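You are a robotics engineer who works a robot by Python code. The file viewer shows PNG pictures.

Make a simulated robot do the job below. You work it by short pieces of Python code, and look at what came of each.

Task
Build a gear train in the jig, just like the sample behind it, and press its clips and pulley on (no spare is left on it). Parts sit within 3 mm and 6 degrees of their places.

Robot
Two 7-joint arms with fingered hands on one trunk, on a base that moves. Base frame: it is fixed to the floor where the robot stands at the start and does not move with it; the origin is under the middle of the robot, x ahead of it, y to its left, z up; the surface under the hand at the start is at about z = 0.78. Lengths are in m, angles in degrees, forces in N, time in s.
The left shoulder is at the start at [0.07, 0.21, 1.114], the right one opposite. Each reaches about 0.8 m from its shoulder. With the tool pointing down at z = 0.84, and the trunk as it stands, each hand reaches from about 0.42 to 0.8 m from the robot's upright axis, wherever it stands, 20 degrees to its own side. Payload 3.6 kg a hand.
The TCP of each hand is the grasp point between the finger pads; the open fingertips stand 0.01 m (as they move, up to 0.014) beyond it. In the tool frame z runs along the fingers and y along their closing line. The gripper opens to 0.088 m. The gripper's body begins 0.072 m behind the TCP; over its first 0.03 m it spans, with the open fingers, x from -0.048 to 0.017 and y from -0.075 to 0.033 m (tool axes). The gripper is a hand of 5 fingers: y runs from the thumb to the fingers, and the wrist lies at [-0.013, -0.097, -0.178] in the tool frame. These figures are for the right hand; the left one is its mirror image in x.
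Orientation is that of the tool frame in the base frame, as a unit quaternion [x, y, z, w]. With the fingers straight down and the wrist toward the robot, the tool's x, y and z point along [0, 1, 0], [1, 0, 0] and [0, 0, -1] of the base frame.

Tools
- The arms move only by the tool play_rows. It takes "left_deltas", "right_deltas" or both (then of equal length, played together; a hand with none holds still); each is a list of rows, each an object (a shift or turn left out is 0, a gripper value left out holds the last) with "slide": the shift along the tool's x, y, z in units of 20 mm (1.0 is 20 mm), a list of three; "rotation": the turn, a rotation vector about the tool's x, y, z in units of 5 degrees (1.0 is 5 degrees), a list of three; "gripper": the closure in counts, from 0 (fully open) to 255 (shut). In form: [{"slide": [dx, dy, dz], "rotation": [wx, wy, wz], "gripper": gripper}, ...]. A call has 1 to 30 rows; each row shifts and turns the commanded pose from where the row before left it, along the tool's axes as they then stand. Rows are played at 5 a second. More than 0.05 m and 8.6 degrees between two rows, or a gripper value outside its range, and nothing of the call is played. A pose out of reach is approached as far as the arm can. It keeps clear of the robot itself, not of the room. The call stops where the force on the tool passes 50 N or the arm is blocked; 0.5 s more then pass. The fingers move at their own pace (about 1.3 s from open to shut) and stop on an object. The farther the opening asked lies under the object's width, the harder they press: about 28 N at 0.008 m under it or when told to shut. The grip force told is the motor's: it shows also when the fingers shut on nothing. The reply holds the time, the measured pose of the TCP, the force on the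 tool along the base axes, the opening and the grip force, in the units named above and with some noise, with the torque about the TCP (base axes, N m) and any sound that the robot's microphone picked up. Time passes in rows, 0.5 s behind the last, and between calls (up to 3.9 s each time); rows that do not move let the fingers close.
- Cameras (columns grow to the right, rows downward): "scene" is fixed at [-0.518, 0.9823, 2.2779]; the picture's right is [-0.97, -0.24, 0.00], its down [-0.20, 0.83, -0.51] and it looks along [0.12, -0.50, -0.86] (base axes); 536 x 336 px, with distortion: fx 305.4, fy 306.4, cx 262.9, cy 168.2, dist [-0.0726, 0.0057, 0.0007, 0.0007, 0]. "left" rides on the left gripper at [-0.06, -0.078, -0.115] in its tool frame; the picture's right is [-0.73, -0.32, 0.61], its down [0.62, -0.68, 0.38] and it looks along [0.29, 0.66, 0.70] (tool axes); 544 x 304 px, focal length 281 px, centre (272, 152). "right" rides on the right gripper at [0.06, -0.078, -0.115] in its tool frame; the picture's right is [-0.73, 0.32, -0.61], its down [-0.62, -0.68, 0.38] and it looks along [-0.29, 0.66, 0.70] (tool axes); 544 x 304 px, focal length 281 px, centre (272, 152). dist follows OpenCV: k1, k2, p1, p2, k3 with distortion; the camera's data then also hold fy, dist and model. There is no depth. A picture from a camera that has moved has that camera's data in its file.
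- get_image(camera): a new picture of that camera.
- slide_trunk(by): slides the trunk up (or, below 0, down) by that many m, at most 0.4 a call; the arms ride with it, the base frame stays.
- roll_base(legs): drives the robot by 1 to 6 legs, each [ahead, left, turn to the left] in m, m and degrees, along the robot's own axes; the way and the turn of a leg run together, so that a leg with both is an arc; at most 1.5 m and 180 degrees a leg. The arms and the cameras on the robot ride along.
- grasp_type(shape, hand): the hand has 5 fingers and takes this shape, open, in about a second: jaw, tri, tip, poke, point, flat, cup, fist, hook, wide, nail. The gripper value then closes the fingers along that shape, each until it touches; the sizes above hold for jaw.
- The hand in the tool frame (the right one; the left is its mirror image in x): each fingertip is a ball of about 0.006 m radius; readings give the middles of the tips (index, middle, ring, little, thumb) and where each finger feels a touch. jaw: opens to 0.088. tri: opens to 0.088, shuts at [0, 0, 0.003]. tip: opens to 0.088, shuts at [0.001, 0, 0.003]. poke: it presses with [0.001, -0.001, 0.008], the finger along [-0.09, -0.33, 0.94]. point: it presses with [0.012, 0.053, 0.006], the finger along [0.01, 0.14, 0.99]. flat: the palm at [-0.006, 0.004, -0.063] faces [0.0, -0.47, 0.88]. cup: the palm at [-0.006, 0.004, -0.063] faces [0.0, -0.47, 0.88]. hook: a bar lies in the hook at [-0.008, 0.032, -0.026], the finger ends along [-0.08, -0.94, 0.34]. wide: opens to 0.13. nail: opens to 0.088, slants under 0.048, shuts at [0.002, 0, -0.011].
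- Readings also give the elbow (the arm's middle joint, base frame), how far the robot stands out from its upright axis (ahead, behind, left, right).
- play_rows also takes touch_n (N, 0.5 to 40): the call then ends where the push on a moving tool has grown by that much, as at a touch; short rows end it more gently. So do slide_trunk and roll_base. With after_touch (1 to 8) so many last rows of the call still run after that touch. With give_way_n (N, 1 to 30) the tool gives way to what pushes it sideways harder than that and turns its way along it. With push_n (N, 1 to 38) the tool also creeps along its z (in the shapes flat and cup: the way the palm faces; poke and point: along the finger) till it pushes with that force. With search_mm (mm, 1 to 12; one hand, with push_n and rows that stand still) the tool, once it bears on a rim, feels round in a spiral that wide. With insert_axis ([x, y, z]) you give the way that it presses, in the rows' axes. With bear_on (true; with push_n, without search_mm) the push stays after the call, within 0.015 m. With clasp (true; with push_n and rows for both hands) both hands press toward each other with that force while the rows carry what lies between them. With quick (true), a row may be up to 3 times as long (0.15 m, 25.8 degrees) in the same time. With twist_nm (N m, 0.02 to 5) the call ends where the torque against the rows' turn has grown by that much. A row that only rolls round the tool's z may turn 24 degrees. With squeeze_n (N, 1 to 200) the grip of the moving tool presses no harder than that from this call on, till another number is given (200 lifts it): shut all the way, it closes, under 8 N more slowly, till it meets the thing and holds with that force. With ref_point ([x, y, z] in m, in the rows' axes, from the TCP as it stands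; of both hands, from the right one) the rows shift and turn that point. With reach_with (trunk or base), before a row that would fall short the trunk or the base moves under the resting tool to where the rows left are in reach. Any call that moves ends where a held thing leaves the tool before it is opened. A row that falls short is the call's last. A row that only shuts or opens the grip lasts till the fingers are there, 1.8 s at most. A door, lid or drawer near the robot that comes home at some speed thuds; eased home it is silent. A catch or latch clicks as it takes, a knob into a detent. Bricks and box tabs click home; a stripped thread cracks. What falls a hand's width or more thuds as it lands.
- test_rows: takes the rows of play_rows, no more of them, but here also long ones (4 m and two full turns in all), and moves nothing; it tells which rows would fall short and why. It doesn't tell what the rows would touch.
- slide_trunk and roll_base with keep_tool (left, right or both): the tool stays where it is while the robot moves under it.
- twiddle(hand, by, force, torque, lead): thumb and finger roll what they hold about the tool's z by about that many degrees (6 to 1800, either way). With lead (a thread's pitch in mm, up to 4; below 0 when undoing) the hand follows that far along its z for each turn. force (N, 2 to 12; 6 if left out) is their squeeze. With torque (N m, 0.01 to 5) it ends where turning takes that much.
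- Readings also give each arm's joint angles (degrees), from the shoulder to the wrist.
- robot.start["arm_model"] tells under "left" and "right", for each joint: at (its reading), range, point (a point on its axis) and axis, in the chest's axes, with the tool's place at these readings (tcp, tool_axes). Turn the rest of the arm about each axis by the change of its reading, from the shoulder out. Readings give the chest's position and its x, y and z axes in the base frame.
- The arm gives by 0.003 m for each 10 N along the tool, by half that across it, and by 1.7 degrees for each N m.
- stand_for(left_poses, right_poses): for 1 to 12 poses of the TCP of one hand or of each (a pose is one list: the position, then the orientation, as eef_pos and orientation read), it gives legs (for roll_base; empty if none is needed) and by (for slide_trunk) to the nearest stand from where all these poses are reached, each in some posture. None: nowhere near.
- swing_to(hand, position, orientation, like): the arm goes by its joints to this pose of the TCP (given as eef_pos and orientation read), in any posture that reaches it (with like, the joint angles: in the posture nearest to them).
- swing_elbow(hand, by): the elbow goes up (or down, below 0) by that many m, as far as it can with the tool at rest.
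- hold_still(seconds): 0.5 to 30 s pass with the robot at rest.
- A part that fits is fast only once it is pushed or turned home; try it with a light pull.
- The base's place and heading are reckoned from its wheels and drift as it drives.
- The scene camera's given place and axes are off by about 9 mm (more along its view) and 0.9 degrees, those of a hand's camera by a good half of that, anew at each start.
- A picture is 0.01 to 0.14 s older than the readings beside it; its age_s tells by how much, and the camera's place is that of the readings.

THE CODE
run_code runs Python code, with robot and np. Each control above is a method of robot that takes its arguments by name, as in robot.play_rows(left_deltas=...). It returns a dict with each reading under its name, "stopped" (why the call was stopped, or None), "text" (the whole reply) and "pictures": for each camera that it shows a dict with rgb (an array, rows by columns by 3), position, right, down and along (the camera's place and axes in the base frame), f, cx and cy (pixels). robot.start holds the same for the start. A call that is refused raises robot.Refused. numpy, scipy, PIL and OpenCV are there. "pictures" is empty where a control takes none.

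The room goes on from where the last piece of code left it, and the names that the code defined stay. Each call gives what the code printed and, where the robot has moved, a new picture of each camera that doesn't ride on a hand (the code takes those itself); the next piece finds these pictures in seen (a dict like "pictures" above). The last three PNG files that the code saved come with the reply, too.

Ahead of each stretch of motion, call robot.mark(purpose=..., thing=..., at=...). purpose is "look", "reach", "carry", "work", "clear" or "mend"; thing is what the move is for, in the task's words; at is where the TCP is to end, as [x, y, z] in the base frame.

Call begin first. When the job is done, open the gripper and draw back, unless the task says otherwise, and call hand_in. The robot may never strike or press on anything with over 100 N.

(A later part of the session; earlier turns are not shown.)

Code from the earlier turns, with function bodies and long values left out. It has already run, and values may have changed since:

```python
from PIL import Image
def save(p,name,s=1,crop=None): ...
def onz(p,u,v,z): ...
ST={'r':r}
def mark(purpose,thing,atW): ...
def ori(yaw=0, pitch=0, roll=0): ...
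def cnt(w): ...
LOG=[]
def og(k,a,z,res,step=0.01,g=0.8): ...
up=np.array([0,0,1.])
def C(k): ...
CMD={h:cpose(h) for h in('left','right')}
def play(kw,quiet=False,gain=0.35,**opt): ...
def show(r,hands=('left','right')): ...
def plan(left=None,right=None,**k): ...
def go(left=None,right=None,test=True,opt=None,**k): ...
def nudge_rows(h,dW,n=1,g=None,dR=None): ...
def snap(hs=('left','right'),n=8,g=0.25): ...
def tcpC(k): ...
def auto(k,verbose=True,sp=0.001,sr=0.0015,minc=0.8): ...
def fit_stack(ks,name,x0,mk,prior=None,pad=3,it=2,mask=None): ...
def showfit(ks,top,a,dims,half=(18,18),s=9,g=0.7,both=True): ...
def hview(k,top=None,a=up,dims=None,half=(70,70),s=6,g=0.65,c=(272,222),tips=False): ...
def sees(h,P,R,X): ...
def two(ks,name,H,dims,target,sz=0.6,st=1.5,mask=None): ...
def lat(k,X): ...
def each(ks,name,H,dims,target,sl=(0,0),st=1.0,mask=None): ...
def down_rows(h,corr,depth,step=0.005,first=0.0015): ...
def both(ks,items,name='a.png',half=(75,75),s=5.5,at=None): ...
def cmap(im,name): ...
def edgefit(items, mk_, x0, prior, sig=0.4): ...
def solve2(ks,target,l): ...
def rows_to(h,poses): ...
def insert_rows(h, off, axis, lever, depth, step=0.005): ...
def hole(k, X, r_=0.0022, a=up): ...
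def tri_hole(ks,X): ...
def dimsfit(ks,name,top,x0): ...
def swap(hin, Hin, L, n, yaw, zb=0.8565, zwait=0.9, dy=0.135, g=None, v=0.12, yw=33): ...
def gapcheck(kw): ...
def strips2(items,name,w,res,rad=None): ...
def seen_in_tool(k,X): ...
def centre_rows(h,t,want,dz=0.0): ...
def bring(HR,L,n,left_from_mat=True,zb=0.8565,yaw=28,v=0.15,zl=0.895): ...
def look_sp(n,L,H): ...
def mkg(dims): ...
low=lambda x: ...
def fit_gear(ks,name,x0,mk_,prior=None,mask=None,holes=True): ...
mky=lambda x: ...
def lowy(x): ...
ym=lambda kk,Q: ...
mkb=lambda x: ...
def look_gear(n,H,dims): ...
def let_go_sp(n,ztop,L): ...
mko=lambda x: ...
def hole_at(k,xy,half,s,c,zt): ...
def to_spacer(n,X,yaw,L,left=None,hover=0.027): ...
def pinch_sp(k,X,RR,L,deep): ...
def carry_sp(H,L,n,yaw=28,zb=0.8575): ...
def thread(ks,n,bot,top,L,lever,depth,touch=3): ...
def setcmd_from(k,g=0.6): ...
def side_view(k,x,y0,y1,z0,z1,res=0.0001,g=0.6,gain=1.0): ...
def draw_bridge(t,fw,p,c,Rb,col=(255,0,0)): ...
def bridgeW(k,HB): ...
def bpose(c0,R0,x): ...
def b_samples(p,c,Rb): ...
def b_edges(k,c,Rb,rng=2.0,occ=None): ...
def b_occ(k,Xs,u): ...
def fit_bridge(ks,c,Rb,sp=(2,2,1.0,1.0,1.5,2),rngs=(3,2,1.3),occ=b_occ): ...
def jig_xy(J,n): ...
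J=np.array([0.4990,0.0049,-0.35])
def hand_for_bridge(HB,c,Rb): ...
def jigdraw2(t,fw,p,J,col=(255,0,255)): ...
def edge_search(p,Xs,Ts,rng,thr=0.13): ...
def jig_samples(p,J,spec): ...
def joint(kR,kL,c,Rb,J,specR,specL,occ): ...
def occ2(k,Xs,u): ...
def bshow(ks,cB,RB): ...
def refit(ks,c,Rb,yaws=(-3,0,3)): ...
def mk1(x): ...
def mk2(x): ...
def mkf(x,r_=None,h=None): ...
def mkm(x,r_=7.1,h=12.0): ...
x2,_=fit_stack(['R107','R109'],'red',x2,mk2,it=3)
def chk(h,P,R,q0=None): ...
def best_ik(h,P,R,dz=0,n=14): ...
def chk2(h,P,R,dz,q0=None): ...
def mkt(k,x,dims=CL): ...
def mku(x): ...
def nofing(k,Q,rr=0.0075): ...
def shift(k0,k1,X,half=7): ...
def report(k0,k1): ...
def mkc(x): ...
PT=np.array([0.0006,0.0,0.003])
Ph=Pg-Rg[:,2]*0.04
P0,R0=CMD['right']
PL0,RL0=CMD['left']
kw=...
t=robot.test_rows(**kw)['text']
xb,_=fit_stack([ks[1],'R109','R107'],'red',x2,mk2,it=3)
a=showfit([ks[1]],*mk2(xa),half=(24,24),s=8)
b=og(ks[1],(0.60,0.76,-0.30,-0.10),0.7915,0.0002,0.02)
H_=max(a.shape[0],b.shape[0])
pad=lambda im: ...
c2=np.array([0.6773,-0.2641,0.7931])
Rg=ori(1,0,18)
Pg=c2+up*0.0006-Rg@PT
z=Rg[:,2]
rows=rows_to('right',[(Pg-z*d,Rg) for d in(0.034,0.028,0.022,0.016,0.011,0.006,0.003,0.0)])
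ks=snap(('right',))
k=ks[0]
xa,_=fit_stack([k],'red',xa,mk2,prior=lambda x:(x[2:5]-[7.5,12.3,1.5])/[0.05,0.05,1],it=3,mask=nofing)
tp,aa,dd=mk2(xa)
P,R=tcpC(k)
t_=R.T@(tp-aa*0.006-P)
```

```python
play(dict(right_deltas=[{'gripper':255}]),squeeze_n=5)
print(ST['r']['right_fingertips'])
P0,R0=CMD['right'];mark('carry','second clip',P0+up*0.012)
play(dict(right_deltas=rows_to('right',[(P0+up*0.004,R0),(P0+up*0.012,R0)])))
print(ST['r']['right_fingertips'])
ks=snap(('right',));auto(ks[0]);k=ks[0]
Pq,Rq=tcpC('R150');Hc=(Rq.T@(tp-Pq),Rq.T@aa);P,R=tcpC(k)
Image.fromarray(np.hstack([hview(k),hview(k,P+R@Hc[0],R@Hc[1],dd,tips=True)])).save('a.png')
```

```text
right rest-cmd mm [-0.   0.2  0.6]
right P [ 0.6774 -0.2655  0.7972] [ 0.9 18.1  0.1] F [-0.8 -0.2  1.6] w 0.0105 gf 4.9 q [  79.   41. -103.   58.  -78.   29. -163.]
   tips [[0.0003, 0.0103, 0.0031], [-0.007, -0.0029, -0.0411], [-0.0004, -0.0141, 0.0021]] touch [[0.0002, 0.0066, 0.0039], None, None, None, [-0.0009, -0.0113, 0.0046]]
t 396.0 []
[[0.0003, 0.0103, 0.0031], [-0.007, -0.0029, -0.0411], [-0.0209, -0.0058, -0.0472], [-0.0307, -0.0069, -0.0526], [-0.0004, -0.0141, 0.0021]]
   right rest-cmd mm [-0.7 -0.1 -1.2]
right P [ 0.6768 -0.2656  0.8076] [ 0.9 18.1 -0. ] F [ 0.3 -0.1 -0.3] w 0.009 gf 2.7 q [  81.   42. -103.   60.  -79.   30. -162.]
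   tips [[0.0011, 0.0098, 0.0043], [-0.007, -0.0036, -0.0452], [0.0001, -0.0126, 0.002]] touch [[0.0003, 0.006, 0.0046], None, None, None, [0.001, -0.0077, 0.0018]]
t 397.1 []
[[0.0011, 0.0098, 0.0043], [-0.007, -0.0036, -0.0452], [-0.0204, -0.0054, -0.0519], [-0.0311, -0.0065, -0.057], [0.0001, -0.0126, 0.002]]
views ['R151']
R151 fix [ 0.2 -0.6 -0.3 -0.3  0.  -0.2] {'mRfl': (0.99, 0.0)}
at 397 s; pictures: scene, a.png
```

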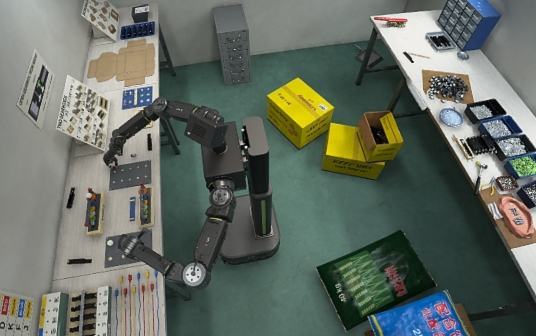

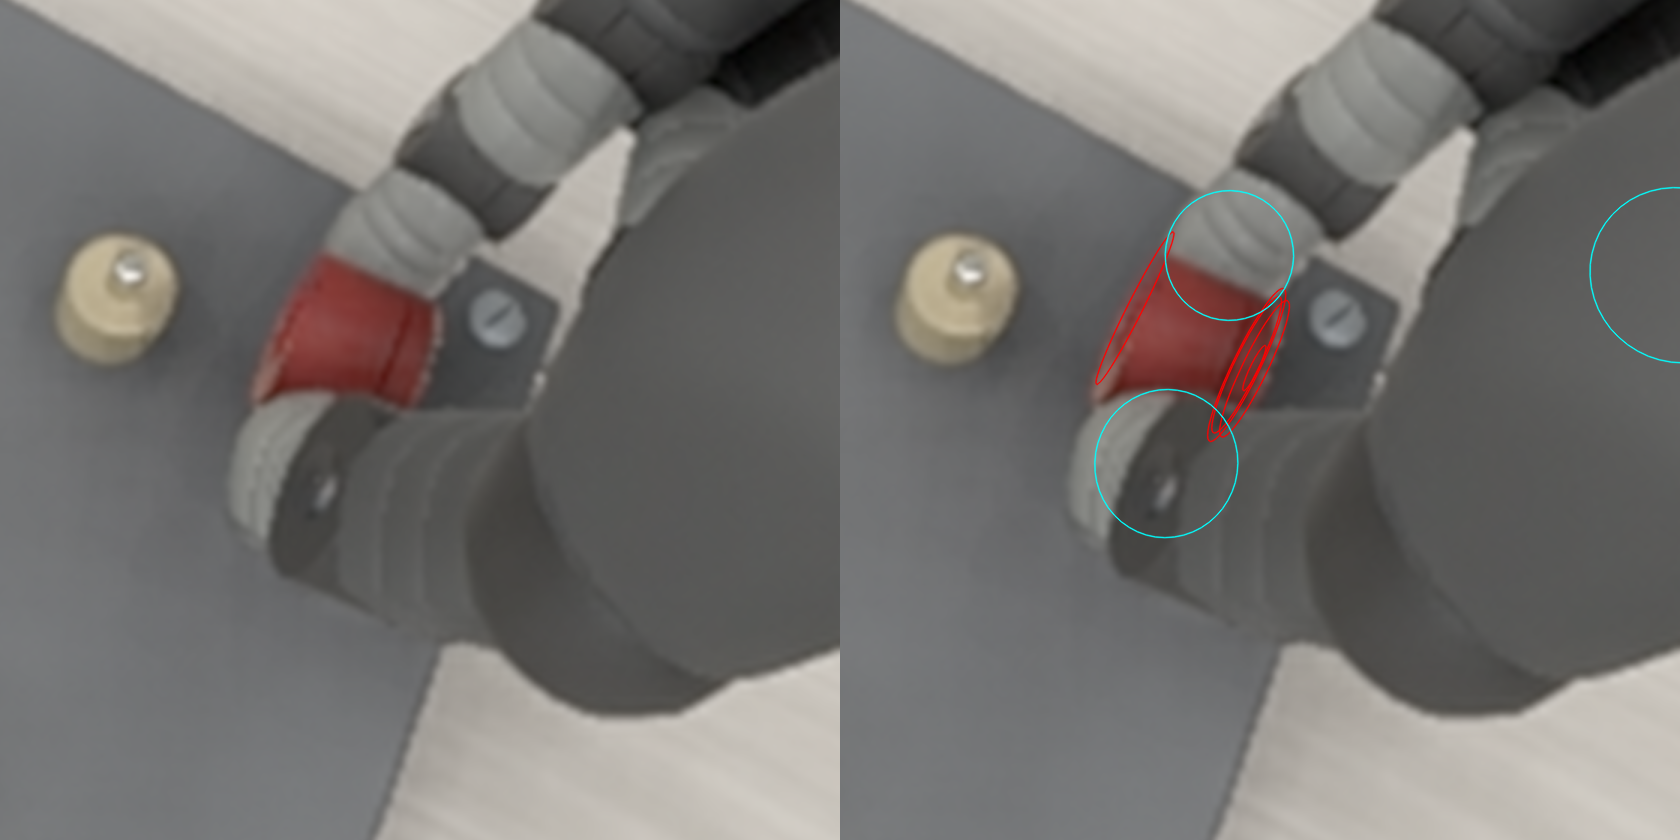

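```python
ct=np.array([0.0013,-0.0013,0.0038]);Rd=ori(1,0,-45);spot=np.array([0.665,-0.217,0.7857])
Pd=spot+up*0.0087-Rd@ct;print(Pd,Rd@Hc[1])
P0,R0=CMD['right'];mark('carry','second clip',Pd)
kw=plan(right=[(np.array([0.672,-0.245,0.819]),ori(1,0,-5)),(Pd+up*0.016,ori(1,0,-38)),(Pd+up*0.004,Rd)],v=0.1,rad=0.015,n=12)
t=robot.test_rows(**kw)['text'];print(t[:300])
if t.startswith('every'):
    play(kw);print(ST['r']['right_fingertips'])
    ks=snap(('right',));auto(ks[0]);k=ks[0];P,R=tcpC(k)
    Image.fromarray(np.hstack([hview(k),hview(k,P+R@(Hc[0]+[0,-0.0013,0]),R@Hc[1],dd,tips=True)])).save('a.png');save(C(k),'b.png',2)
```

```text
[ 0.6663 -0.2152  0.798 ] [ 0.0207 -0.4531  0.8912]
every row is in reach
right fingertips at the last pose, as now bent (base frame): [[0.52, 0.367, 0.798], [0.496, 0.387, 0.838], [0.496, 0.382, 0.853], [0.497, 0.378, 0.864], [0.499, 0.357, 0.8]]
   right rest-cmd mm [ 1.3 -0.3  0.6]
right P [ 0.6675 -0.2155  0.8026] [  0.7 -44.9   0.3] F [ 0.9 -0.1 -0.5] w 0.0084 gf 2.8 q [  89.   13. -128.   63. -133.   69. -121.]
   tips [[0.0011, 0.0098, 0.0043], [-0.007, -0.0036, -0.0452], [0.0002, -0.0126, 0.0031]] touch [[0.001, 0.0057, 0.0041], None, None, None, [0.0009, -0.0082, 0.0031]]
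t 400.9 []
[[0.0011, 0.0098, 0.0043], [-0.007, -0.0036, -0.0452], [-0.0204, -0.0054, -0.0519], [-0.0307, -0.0059, -0.0557], [0.0002, -0.0126, 0.0031]]
views ['R152']
R152 fix [ 0.1  0.3 -0.1  0.   0.   0.1] {'mRfl': (0.96, 0.0)}
at 401 s; pictures: scene, a.png, b.png
```

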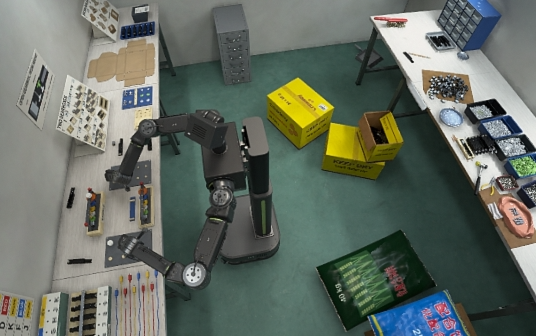

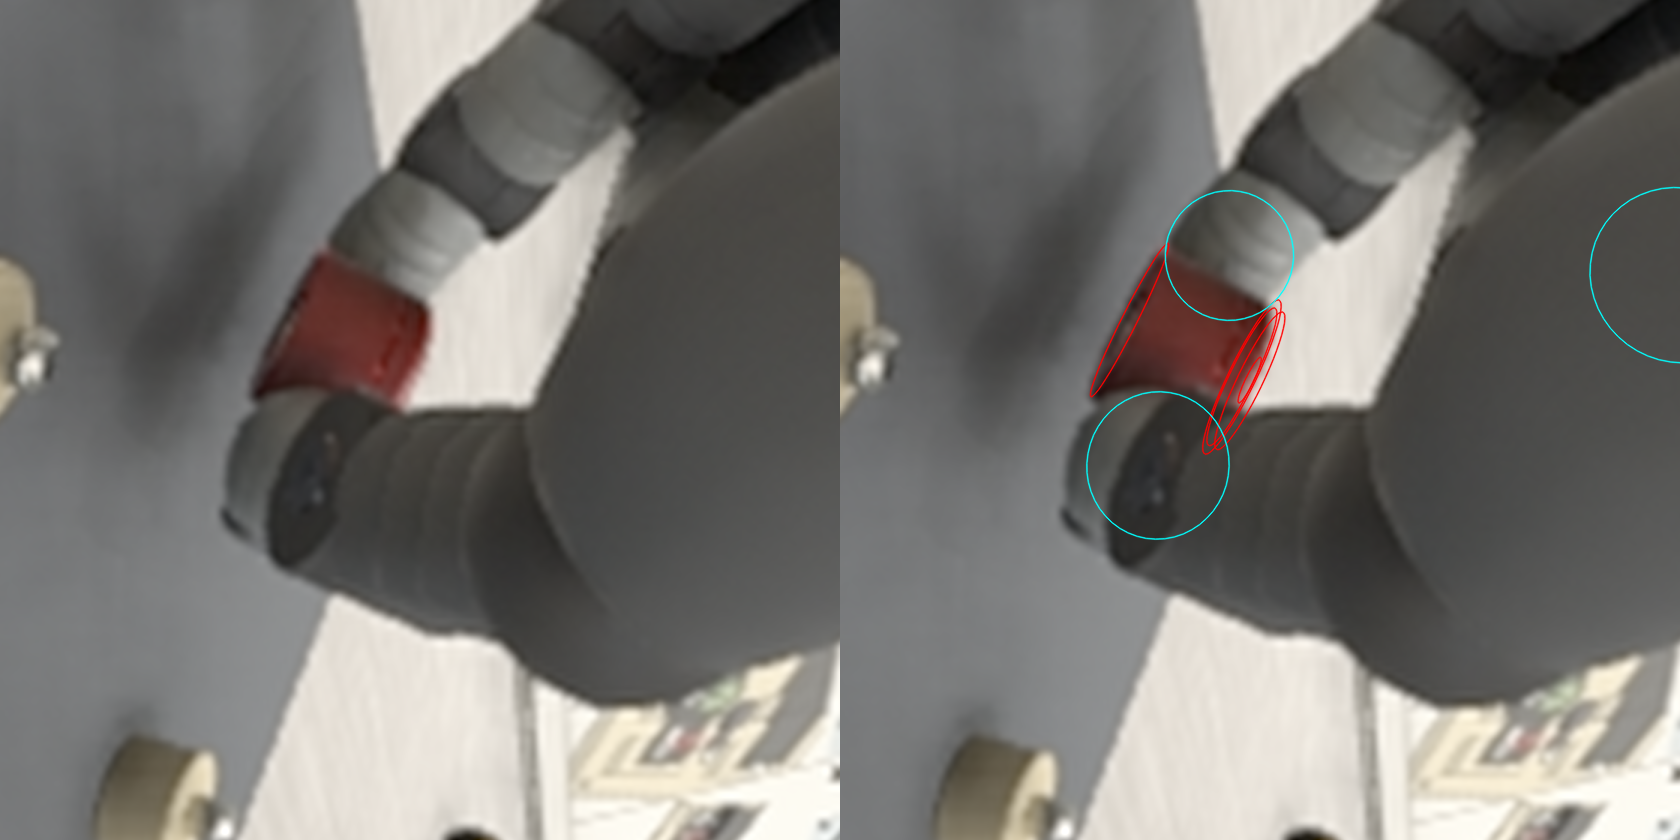

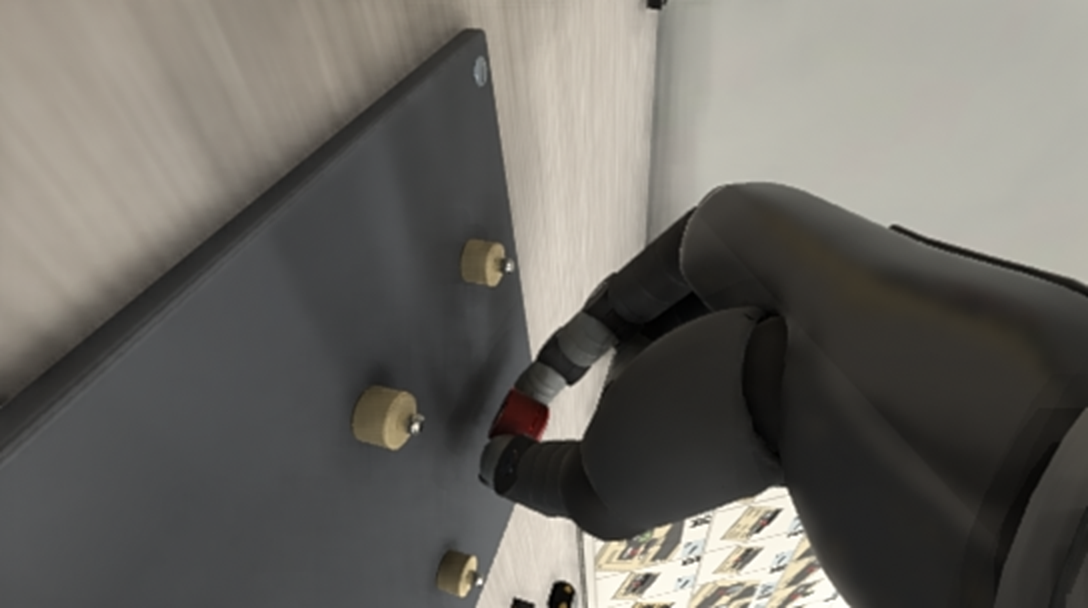

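```python
P0,R0=CMD['right'];mark('carry','second clip',P0-up*0.005)
play(dict(right_deltas=rows_to('right',[(P0-up*d,R0) for d in(0.002,0.0035,0.0047,0.0057)])),touch_n=1.8)
ks=snap(('right',));auto(ks[0]);k=ks[0];P,R=tcpC(k)
Image.fromarray(np.hstack([hview(k),hview(k,P+R@(Hc[0]+[0,-0.0013,0]),R@Hc[1],dd,tips=True)])).save('a.png')
```

```text
right rest-cmd mm [0.  0.3 0.5]
right P [ 0.6667 -0.215   0.797 ] [  0.8 -44.8   0.2] F [-0.2  0.6  1.1] w 0.0084 gf 2.8 q [  88.   12. -128.   62. -133.   69. -121.]
   tips [[0.0011, 0.0098, 0.0043], [-0.007, -0.0036, -0.0452], [0.0002, -0.0126, 0.0031]] touch [[0.0006, 0.0059, 0.0041], None, None, None, [0.001, -0.0087, 0.0026]]
t 402.0 []
views ['R153']
R153 fix [ 0.4  0.2  0.9 -0.1 -0.2  0.1] {'mRfl': (0.96, 0.0)}
at 402 s; pictures: scene, a.png
```

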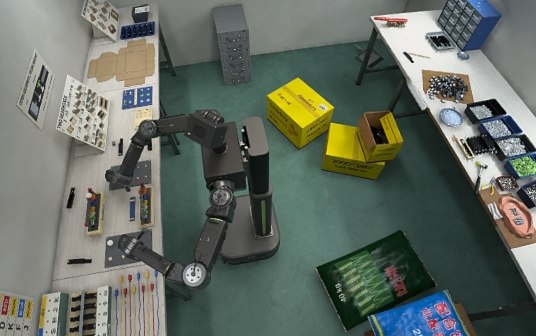

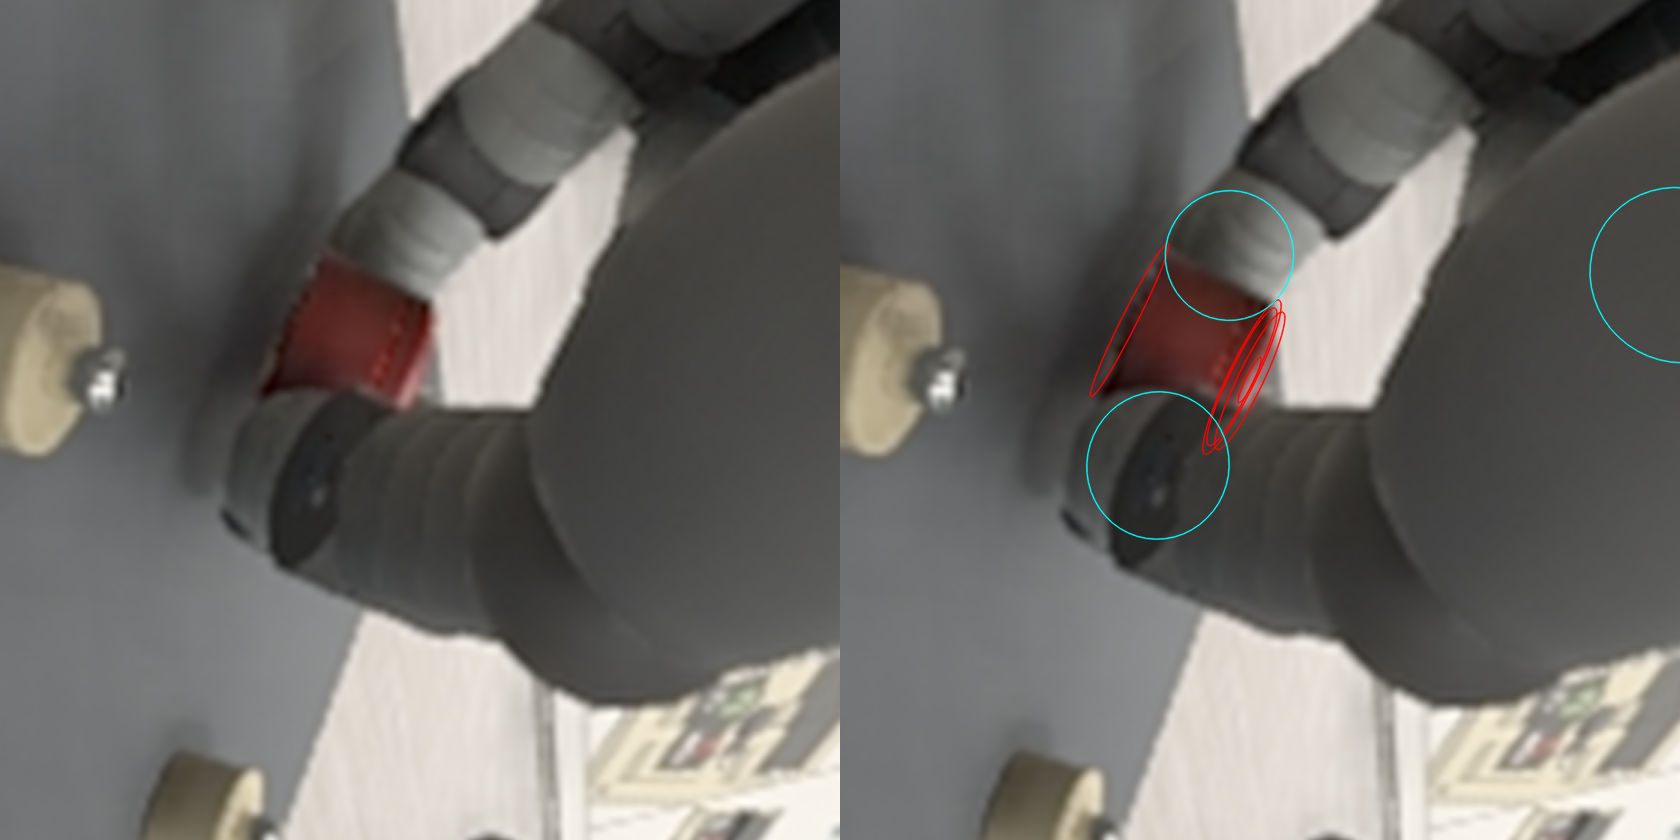

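```python
play(dict(right_deltas=[{'gripper':cnt(0.030)}]))
ks=snap(('right',));auto(ks[0]);k=ks[0]
xx,s_=fit_stack([k],'red',[665,-214,7.4,12],mku,prior=lambda x:(x[2:]-[7.4,12])/0.1,it=3,mask=nofing);print(xx)
Image.fromarray(np.hstack([hview(k),hview(k,*mku(xx),tips=True)])).save('a.png')
```

```text
right rest-cmd mm [ 1.5  0.  -0.1]
right P [ 0.6682 -0.2152  0.7966] [  0.8 -44.8   0.2] F [0.1 0.6 0.1] w 0.0278 gf 0.0 q [  88.   12. -128.   62. -133.   69. -121.]
t 403.5 []
views ['R154']
R154 fix [ 0. -0.  0. -0. -0.  0.] {'mRfl': (0.95, 0.0)}
[ 665.478  -213.6061    7.0577   11.9712]
at 404 s; pictures: scene, a.png
```

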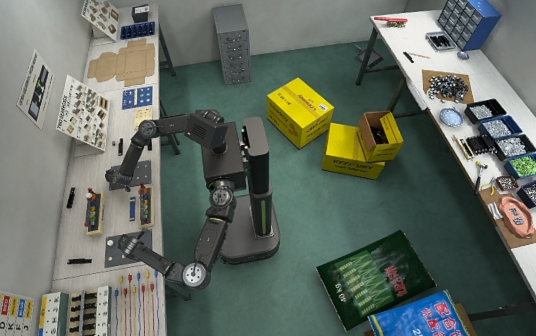

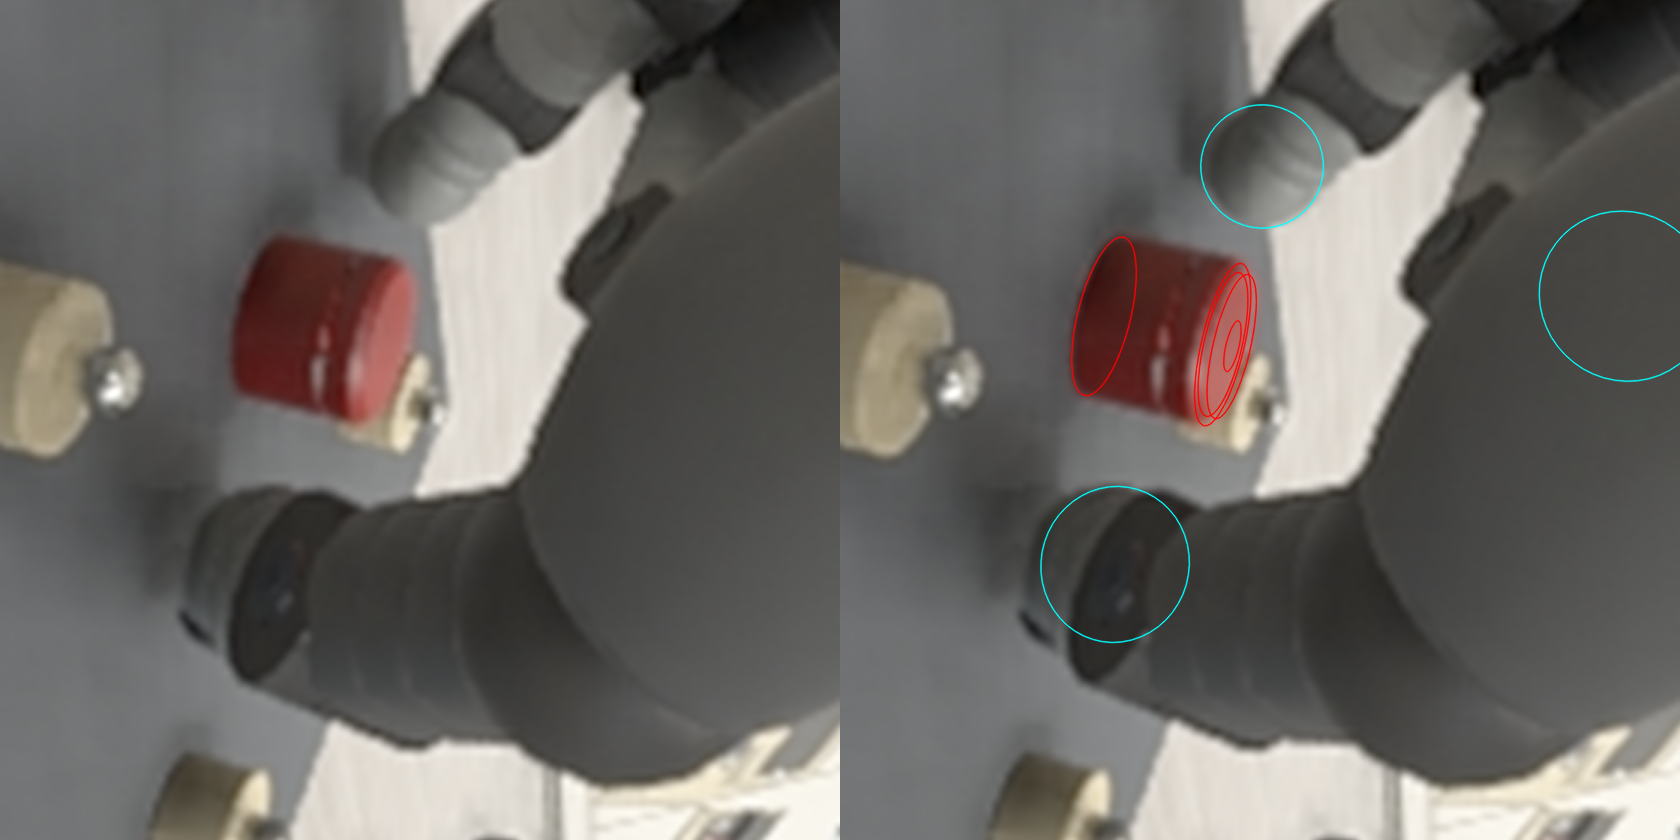

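```python
cc=np.array([0.6655,-0.2136,0.7857]);Ru=ori(10,0,0);Pg=cc+up*0.0113-Ru@np.array([0.0,0.0005,0.0]);Pg[2]=0.7972
P0,R0=CMD['right'];mark('reach','second clip',Pg+up*0.025)
go(right=[(P0+up*0.012,ori(3,0,-35)),(Pg+up*0.025,Ru)],v=0.1,rad=0.01,n=9)
r=robot.grasp_type(shape='tri',hand='right');ST['r']=r;LOG.append(r['text'])
ks=snap(('right',));auto(ks[0]);k=ks[0];setcmd_from(k)
xx,s_=fit_stack([k],'red',xx,mku,prior=lambda x:(x[2:]-[7.3,12])/0.1,it=3);print(xx)
Image.fromarray(showfit(ks,*mku(xx),half=(24,24),s=8)).save('a.png')
```

```text
right rest-cmd mm [-0.1  1.2 -1.1]
right P [ 0.6649 -0.2125  0.8211] [10.2 -0.3 -0.1] F [-0.  -0.3 -0.3] w 0.0279 gf 0.0 q [  90.   36. -113.   72. -107.   36. -140.]
t 405.8 []
views ['R155']
R155 fix [-0.5 -1.1 -0.6 -0.3  0.3 -0.2] {'mRfl': (0.99, 0.1)}
R155 marks-cmd [-0.6 -1.  -0.9]
[ 664.7332 -213.4188    7.5837   11.5393]
at 407 s; pictures: scene, a.png
```

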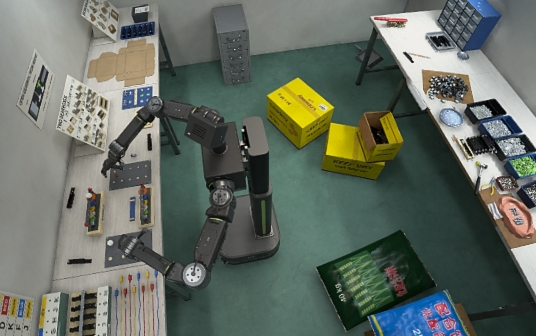

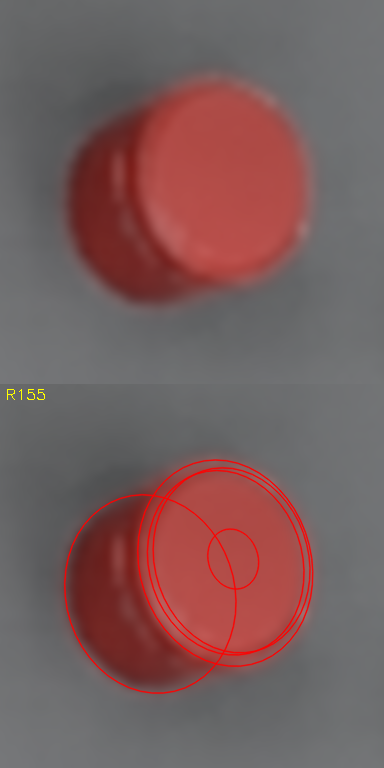

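```python
cc=np.array([0.6650,-0.2134,0.7857]);Pg=cc-Ru@np.array([0.0,0.0005,0.0]);Pg[2]=0.7966
mark('reach','second clip',Pg)
rows=rows_to('right',[(Pg+up*d,Ru) for d in(0.021,0.017,0.013,0.009,0.006,0.003,0.001,0.0)]);rows[0]['gripper']=cnt(0.024)
play(dict(right_deltas=rows),touch_n=2.0)
ks=snap(('right',));auto(ks[0]);k=ks[0]
xx,s_=fit_stack([k],'red',xx,mku,prior=lambda x:(x[2:]-[7.4,12])/0.1,it=3,mask=nofing);print(xx)
tp=mku(xx)[0];P,R=tcpC(k);t_=R.T@(tp-P);print('top in tool',np.round(t_*1000,1))
Image.fromarray(np.hstack([hview(k),hview(k,*mku(xx),tips=True)])).save('a.png')
```

```text
right rest-cmd mm [-0.4 -0.7  0.9]
right P [ 0.6641 -0.2142  0.7975] [10.2  0.   0. ] F [ 0.9 -0.2  0.3] w 0.0209 gf 0.0 q [  87.   36. -114.   70. -108.   33. -140.]
t 409.1 []
views ['R156']
R156 fix [-0.1 -0.1 -0.1 -0.   0.1 -0. ] {'mRfl': (0.99, 0.0)}
[ 665.1635 -213.0059    7.5629   11.5061]
top in tool [ 0.8  1.1 -0.3]
at 409 s; pictures: scene, a.png
```

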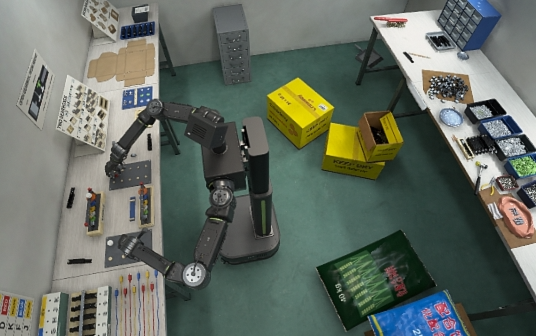

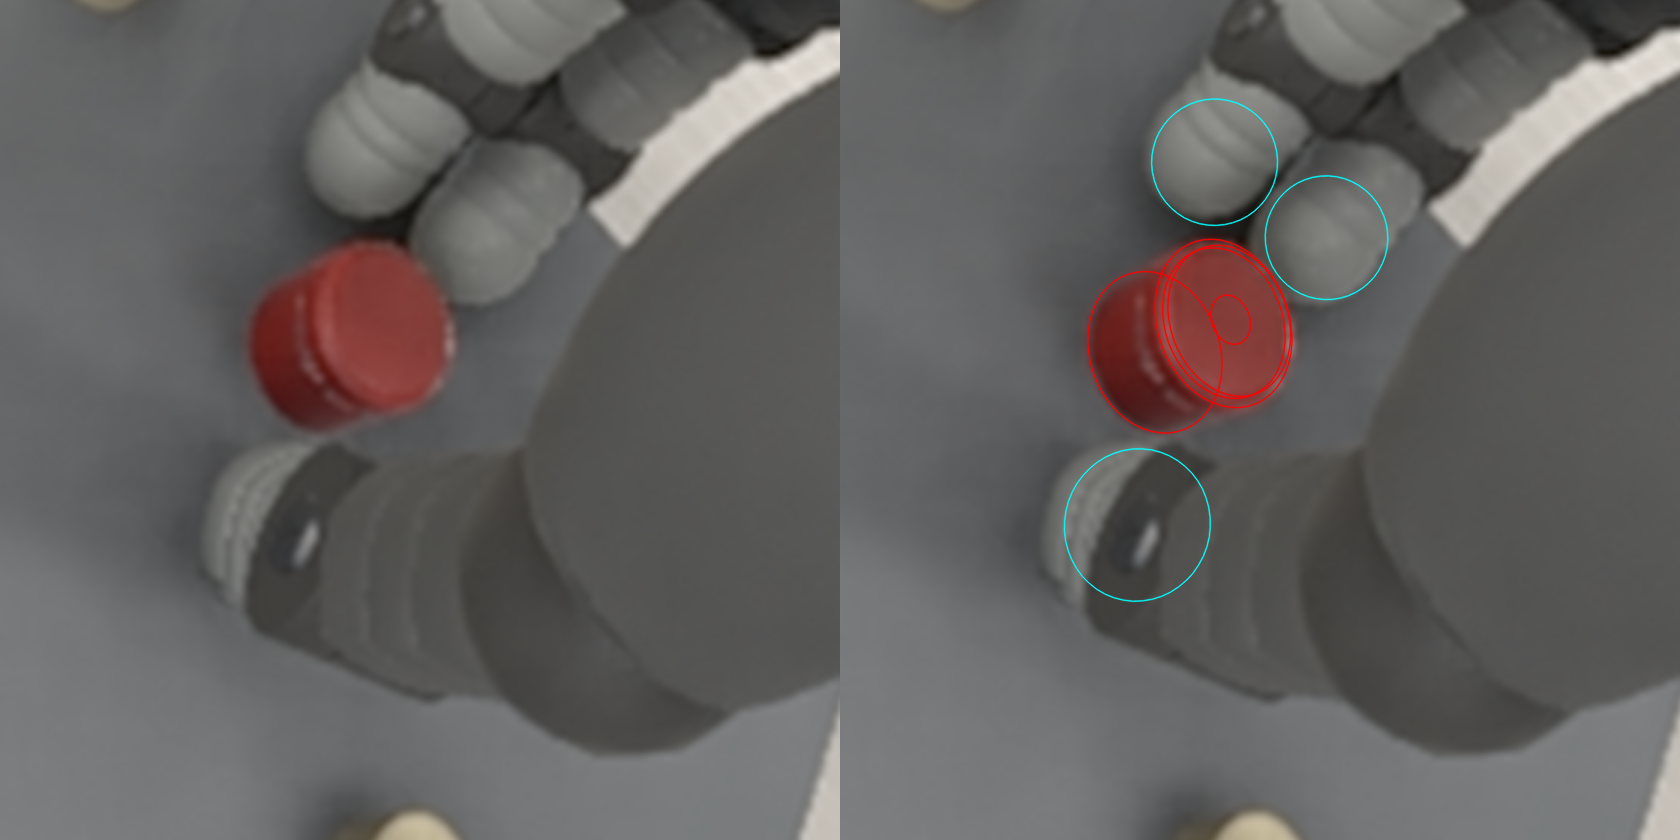

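```python
play(dict(right_deltas=centre_rows('right',t_,(0.0,0.0005),0.0006)),squeeze_n=5)
P0,R0=CMD['right'];mark('carry','second clip',P0+up*0.012)
play(dict(right_deltas=rows_to('right',[(P0+up*0.004,R0),(P0+up*0.012,R0)])))
ks=snap(('right',));auto(ks[0]);k=ks[0]
Image.fromarray(np.hstack([hview(k),hview(k,*mkt(k,[0,0.5,-1.0,0,0]),tips=True)])).save('a.png')
pL=jig_xy(J,'pL')
print(chk('right',pL+up*0.877,ori(22,0,0)),sees('left',*CMD['left'],pL+up*0.86))
```

```text
right rest-cmd mm [-0.1 -0.5  1.3]
right P [ 0.6648 -0.2134  0.7976] [10.2  0.1 -0.1] F [ 0.2 -0.6  2.4] w 0.005 gf 5.6 q [  87.   36. -114.   70. -108.   33. -140.]
   tips [[0.0075, 0.0089, 0.0037], [-0.007, 0.0082, 0.0038], [0.0, -0.0128, 0.0034]] touch [[0.0038, 0.0053, 0.0038], [-0.0043, 0.0062, 0.0036], None, None, [0.001, -0.0111, 0.007]]
t 410.1 []
   right rest-cmd mm [-0.5  0.  -1. ]
right P [ 0.6644 -0.213   0.8077] [10.2  0.  -0. ] F [-0.3 -0.9 -0.1] w 0.005 gf 5.1 q [  88.   36. -113.   71. -108.   35. -140.]
   tips [[0.0072, 0.009, 0.0043], [-0.0078, 0.0095, 0.0037], [-0.0003, -0.0112, 0.0038]] touch [[0.0045, 0.0059, 0.0041], [-0.0061, 0.0061, 0.0039], None, None, [-0.0002, -0.0081, 0.0024]]
t 411.2 []
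views ['R157']
R157 fix [-0.7 -0.4 -0.7 -0.1  0.4 -0.1] {'mRfl': (0.99, 0.1)}
[ 102.    6. -114.   97. -121.   56.  -95.] err 0.0 mm 0.0 deg margin 25 uv [419.  66.] dist 0.243 az -63 el 47
at 411 s; pictures: scene, a.png
```

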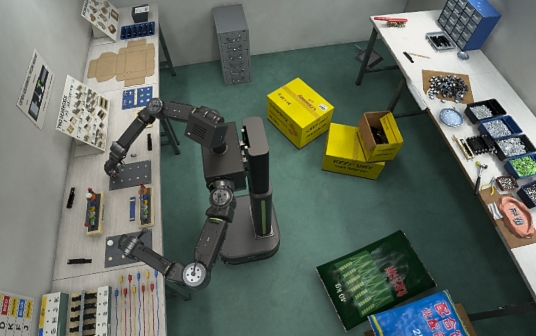

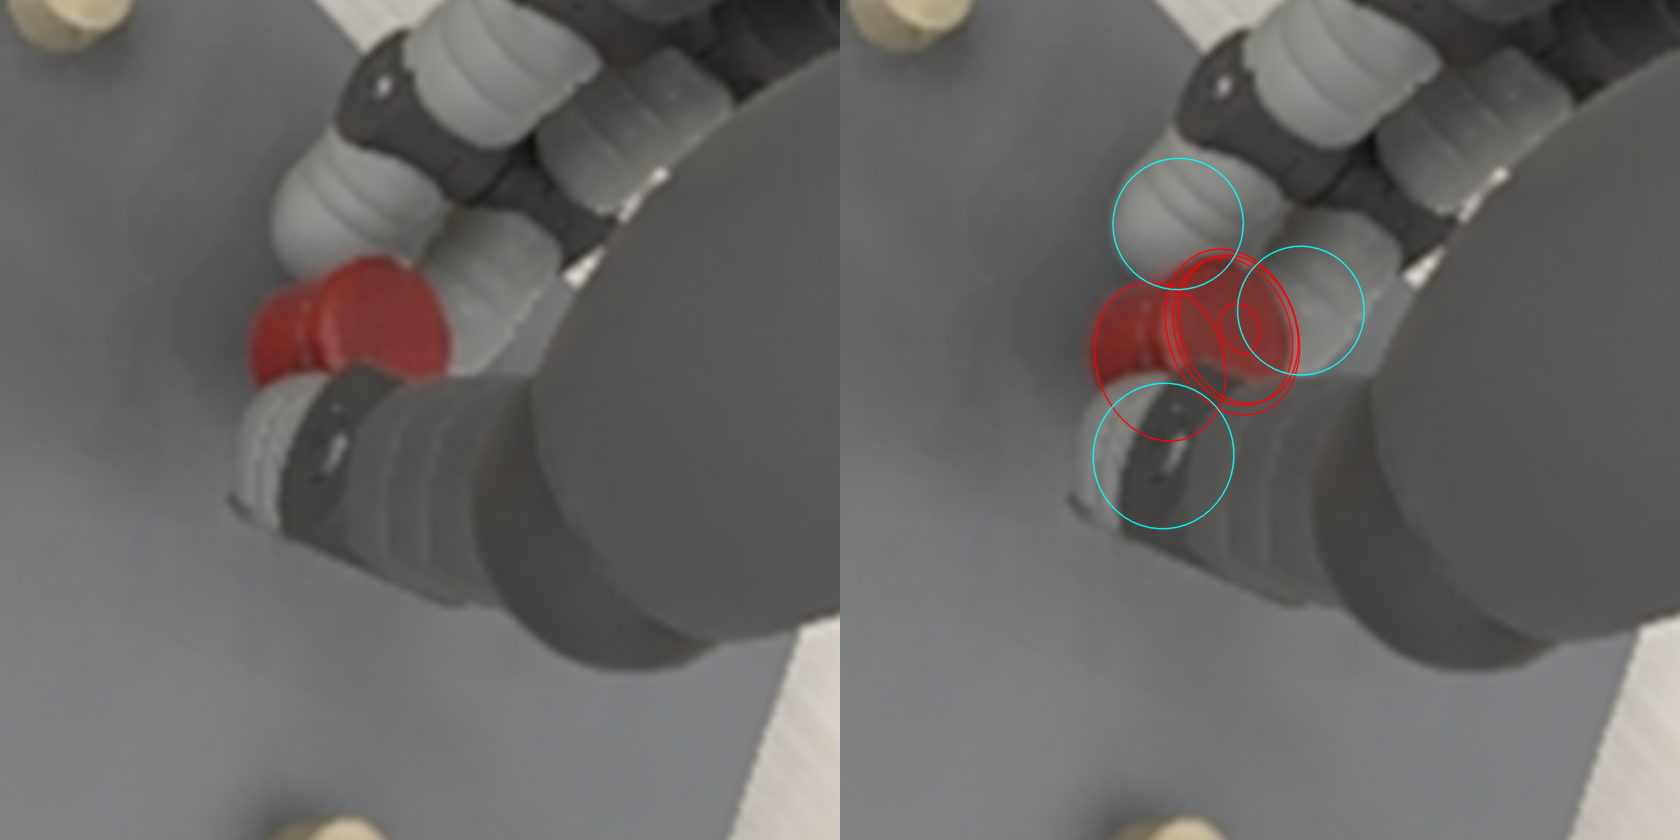

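```python
Rh=ori(22,0,0);Ph=pL+[-0.0005,0,0.8665]-Rh@np.array([0.0003,0.0,0.0115])
P0,R0=CMD['right'];mark('carry','second clip',Ph)
kw=plan(right=[(np.array([0.645,-0.185,0.87]),R0),(np.r_[Ph[:2]+[0.025,-0.05],0.898],Rh),(Ph+up*0.012,Rh),(Ph,Rh)],v=0.15,rad=0.035)
t=robot.test_rows(**kw)['text'];print(t[:40])
if t.startswith('every'):
    play(kw)
    ks=snap()
    for k in ks: auto(k)
    strips2([(ks[0],pL,0.845,0.885),(ks[1],pL,0.845,0.885)],'a.png',0.016,0.00005,[0.0028,0.0074])
    both(ks,[],'b.png',half=(60,60),s=7,at=pL+up*0.865)
```

```text
every row is in reach
right fingertips a
   right rest-cmd mm [ 0.9  2.1 -1.1]
right P [0.5001 0.1024 0.8769] [22.1  0.1 -0.2] F [1.1 0.3 0.1] w 0.0051 gf 5.2 q [  96.    8. -108.   98. -124.   62.  -99.]
   tips [[0.0072, 0.009, 0.0043], [-0.0078, 0.0095, 0.0037], [-0.0003, -0.0112, 0.0038]] touch [[0.0058, 0.0055, 0.004], [-0.0053, 0.0074, 0.0037], None, None, [-0.0003, -0.0069, 0.0031]]
t 415.6 []
views ['L158', 'R158']
L158 fix [-0.1 -0.4  0.  -0.2  0.5  0.3] {'jfl': (0.87, 0.1), 'jnl': (0.86, 0.1), 'mLnr': (0.99, 0.1), 'mLfr': (0.92, 0.2)}
R158 fix [ 0.1  0.6 -0.5  0.3  0.4  0.6] {'jfl': (0.91, 0.1), 'jnl': (0.92, 0.1), 'mLnr': (0.99, 0.2), 'mLfr': (0.94, 0.1), 'mLfl': (0.92, 0.0)}
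middle columns [320, 961] mm/px 0.05
at 416 s; pictures: scene, a.png, b.png
```

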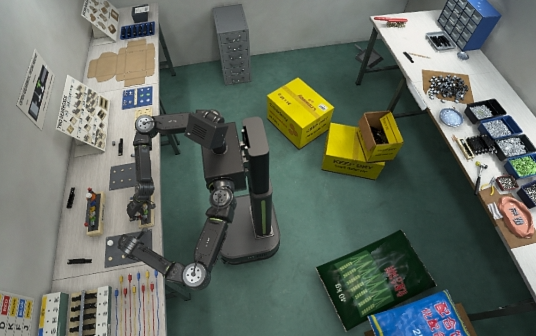

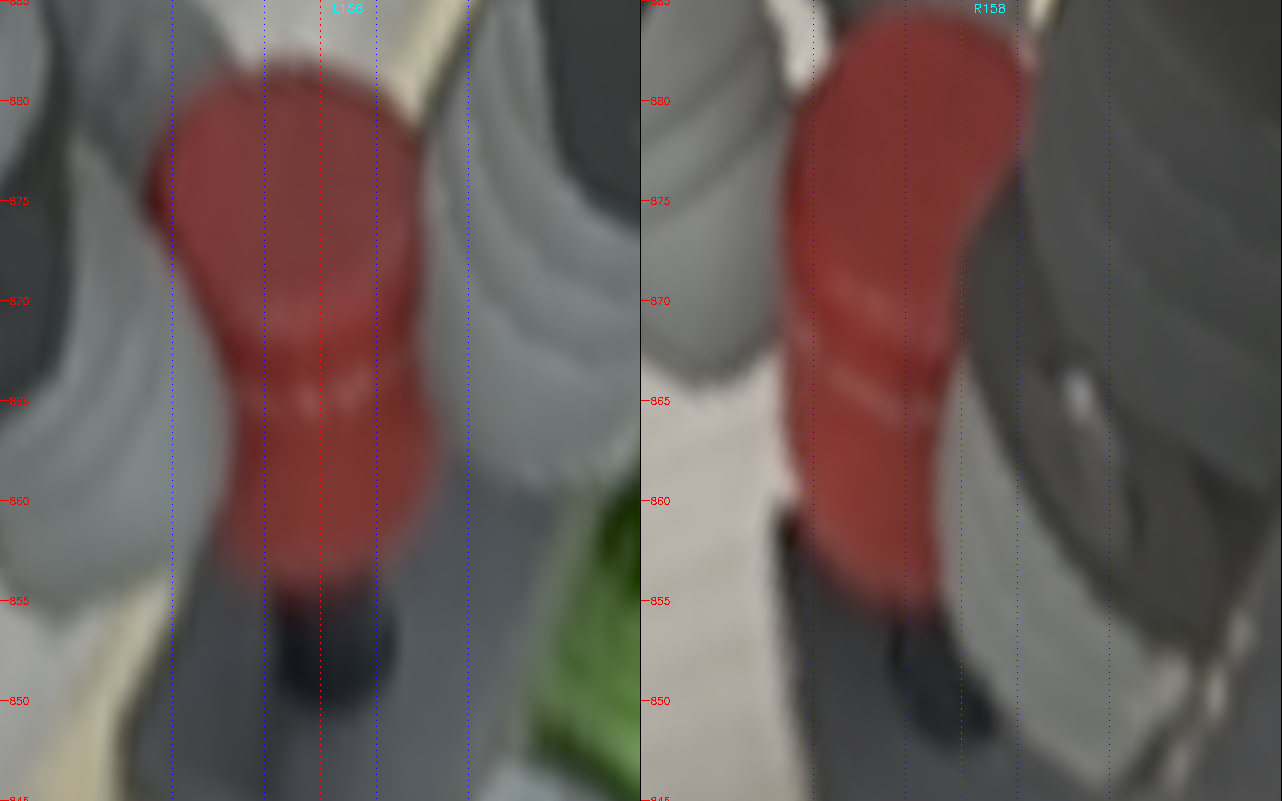

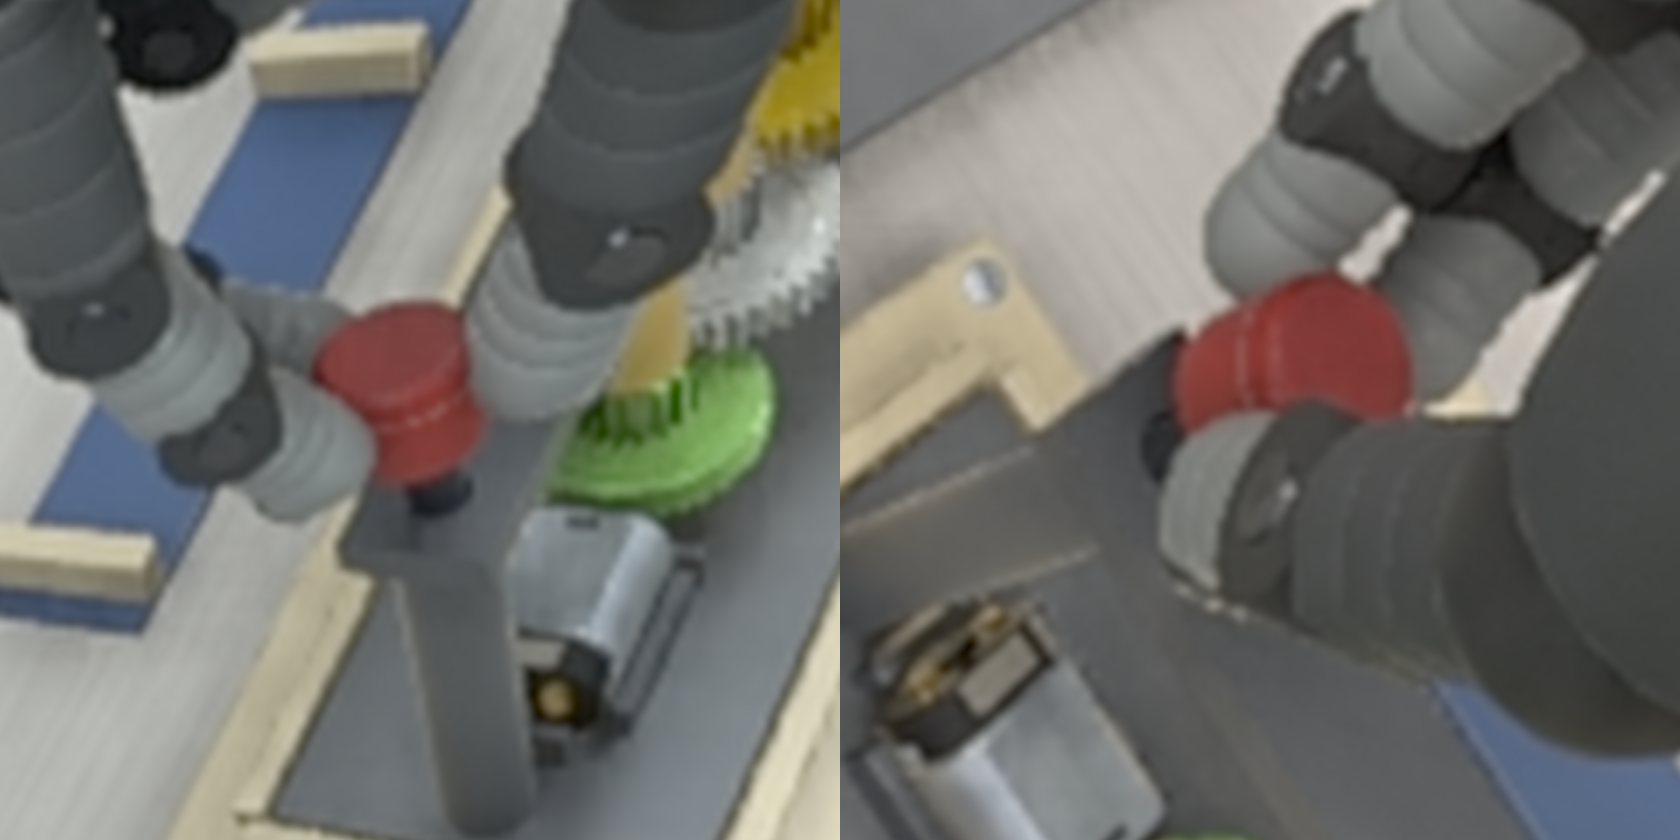

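```python
off=solve2(ks,pL,(-1.8,-1.15));offt=solve2(ks,pL,(-2.3,-1.3));print(off*1000,offt*1000)
ax=up*0.012+(offt-off)*0.7
mark('carry','second clip',CMD['right'][0]-off-up*0.009)
play(dict(right_deltas=insert_rows('right',off,ax,0.0125,0.0095,0.002)),touch_n=2.5)
ks=snap()
for k in ks: auto(k,verbose=False)
strips2([(ks[0],pL,0.840,0.880),(ks[1],pL,0.840,0.880)],'a.png',0.016,0.00005,[0.0028,0.0074])
both(ks,[],'b.png',half=(60,60),s=7,at=pL+up*0.86)
```

```text
[1.6634 0.6976 0.    ] [2.2292 0.6829 0.    ]
   right rest-cmd mm [0.8 0.6 1.6]
right P [0.4982 0.101  0.8697] [22.1 -0.6  1.7] F [0.3 0.7 0.7] w 0.0051 gf 4.5 q [  96.    8. -109.   99. -128.   62.  -96.]
   tips [[0.0072, 0.009, 0.0043], [-0.0078, 0.0095, 0.0037], [-0.0003, -0.0112, 0.0038]] touch [[0.0044, 0.0054, 0.0046], [-0.0051, 0.0068, 0.004], None, None, [0.0, -0.0063, 0.0026]]
t 417.3 []
views ['L159', 'R159']
middle columns [320, 961] mm/px 0.05
at 417 s; pictures: scene, a.png, b.png
```

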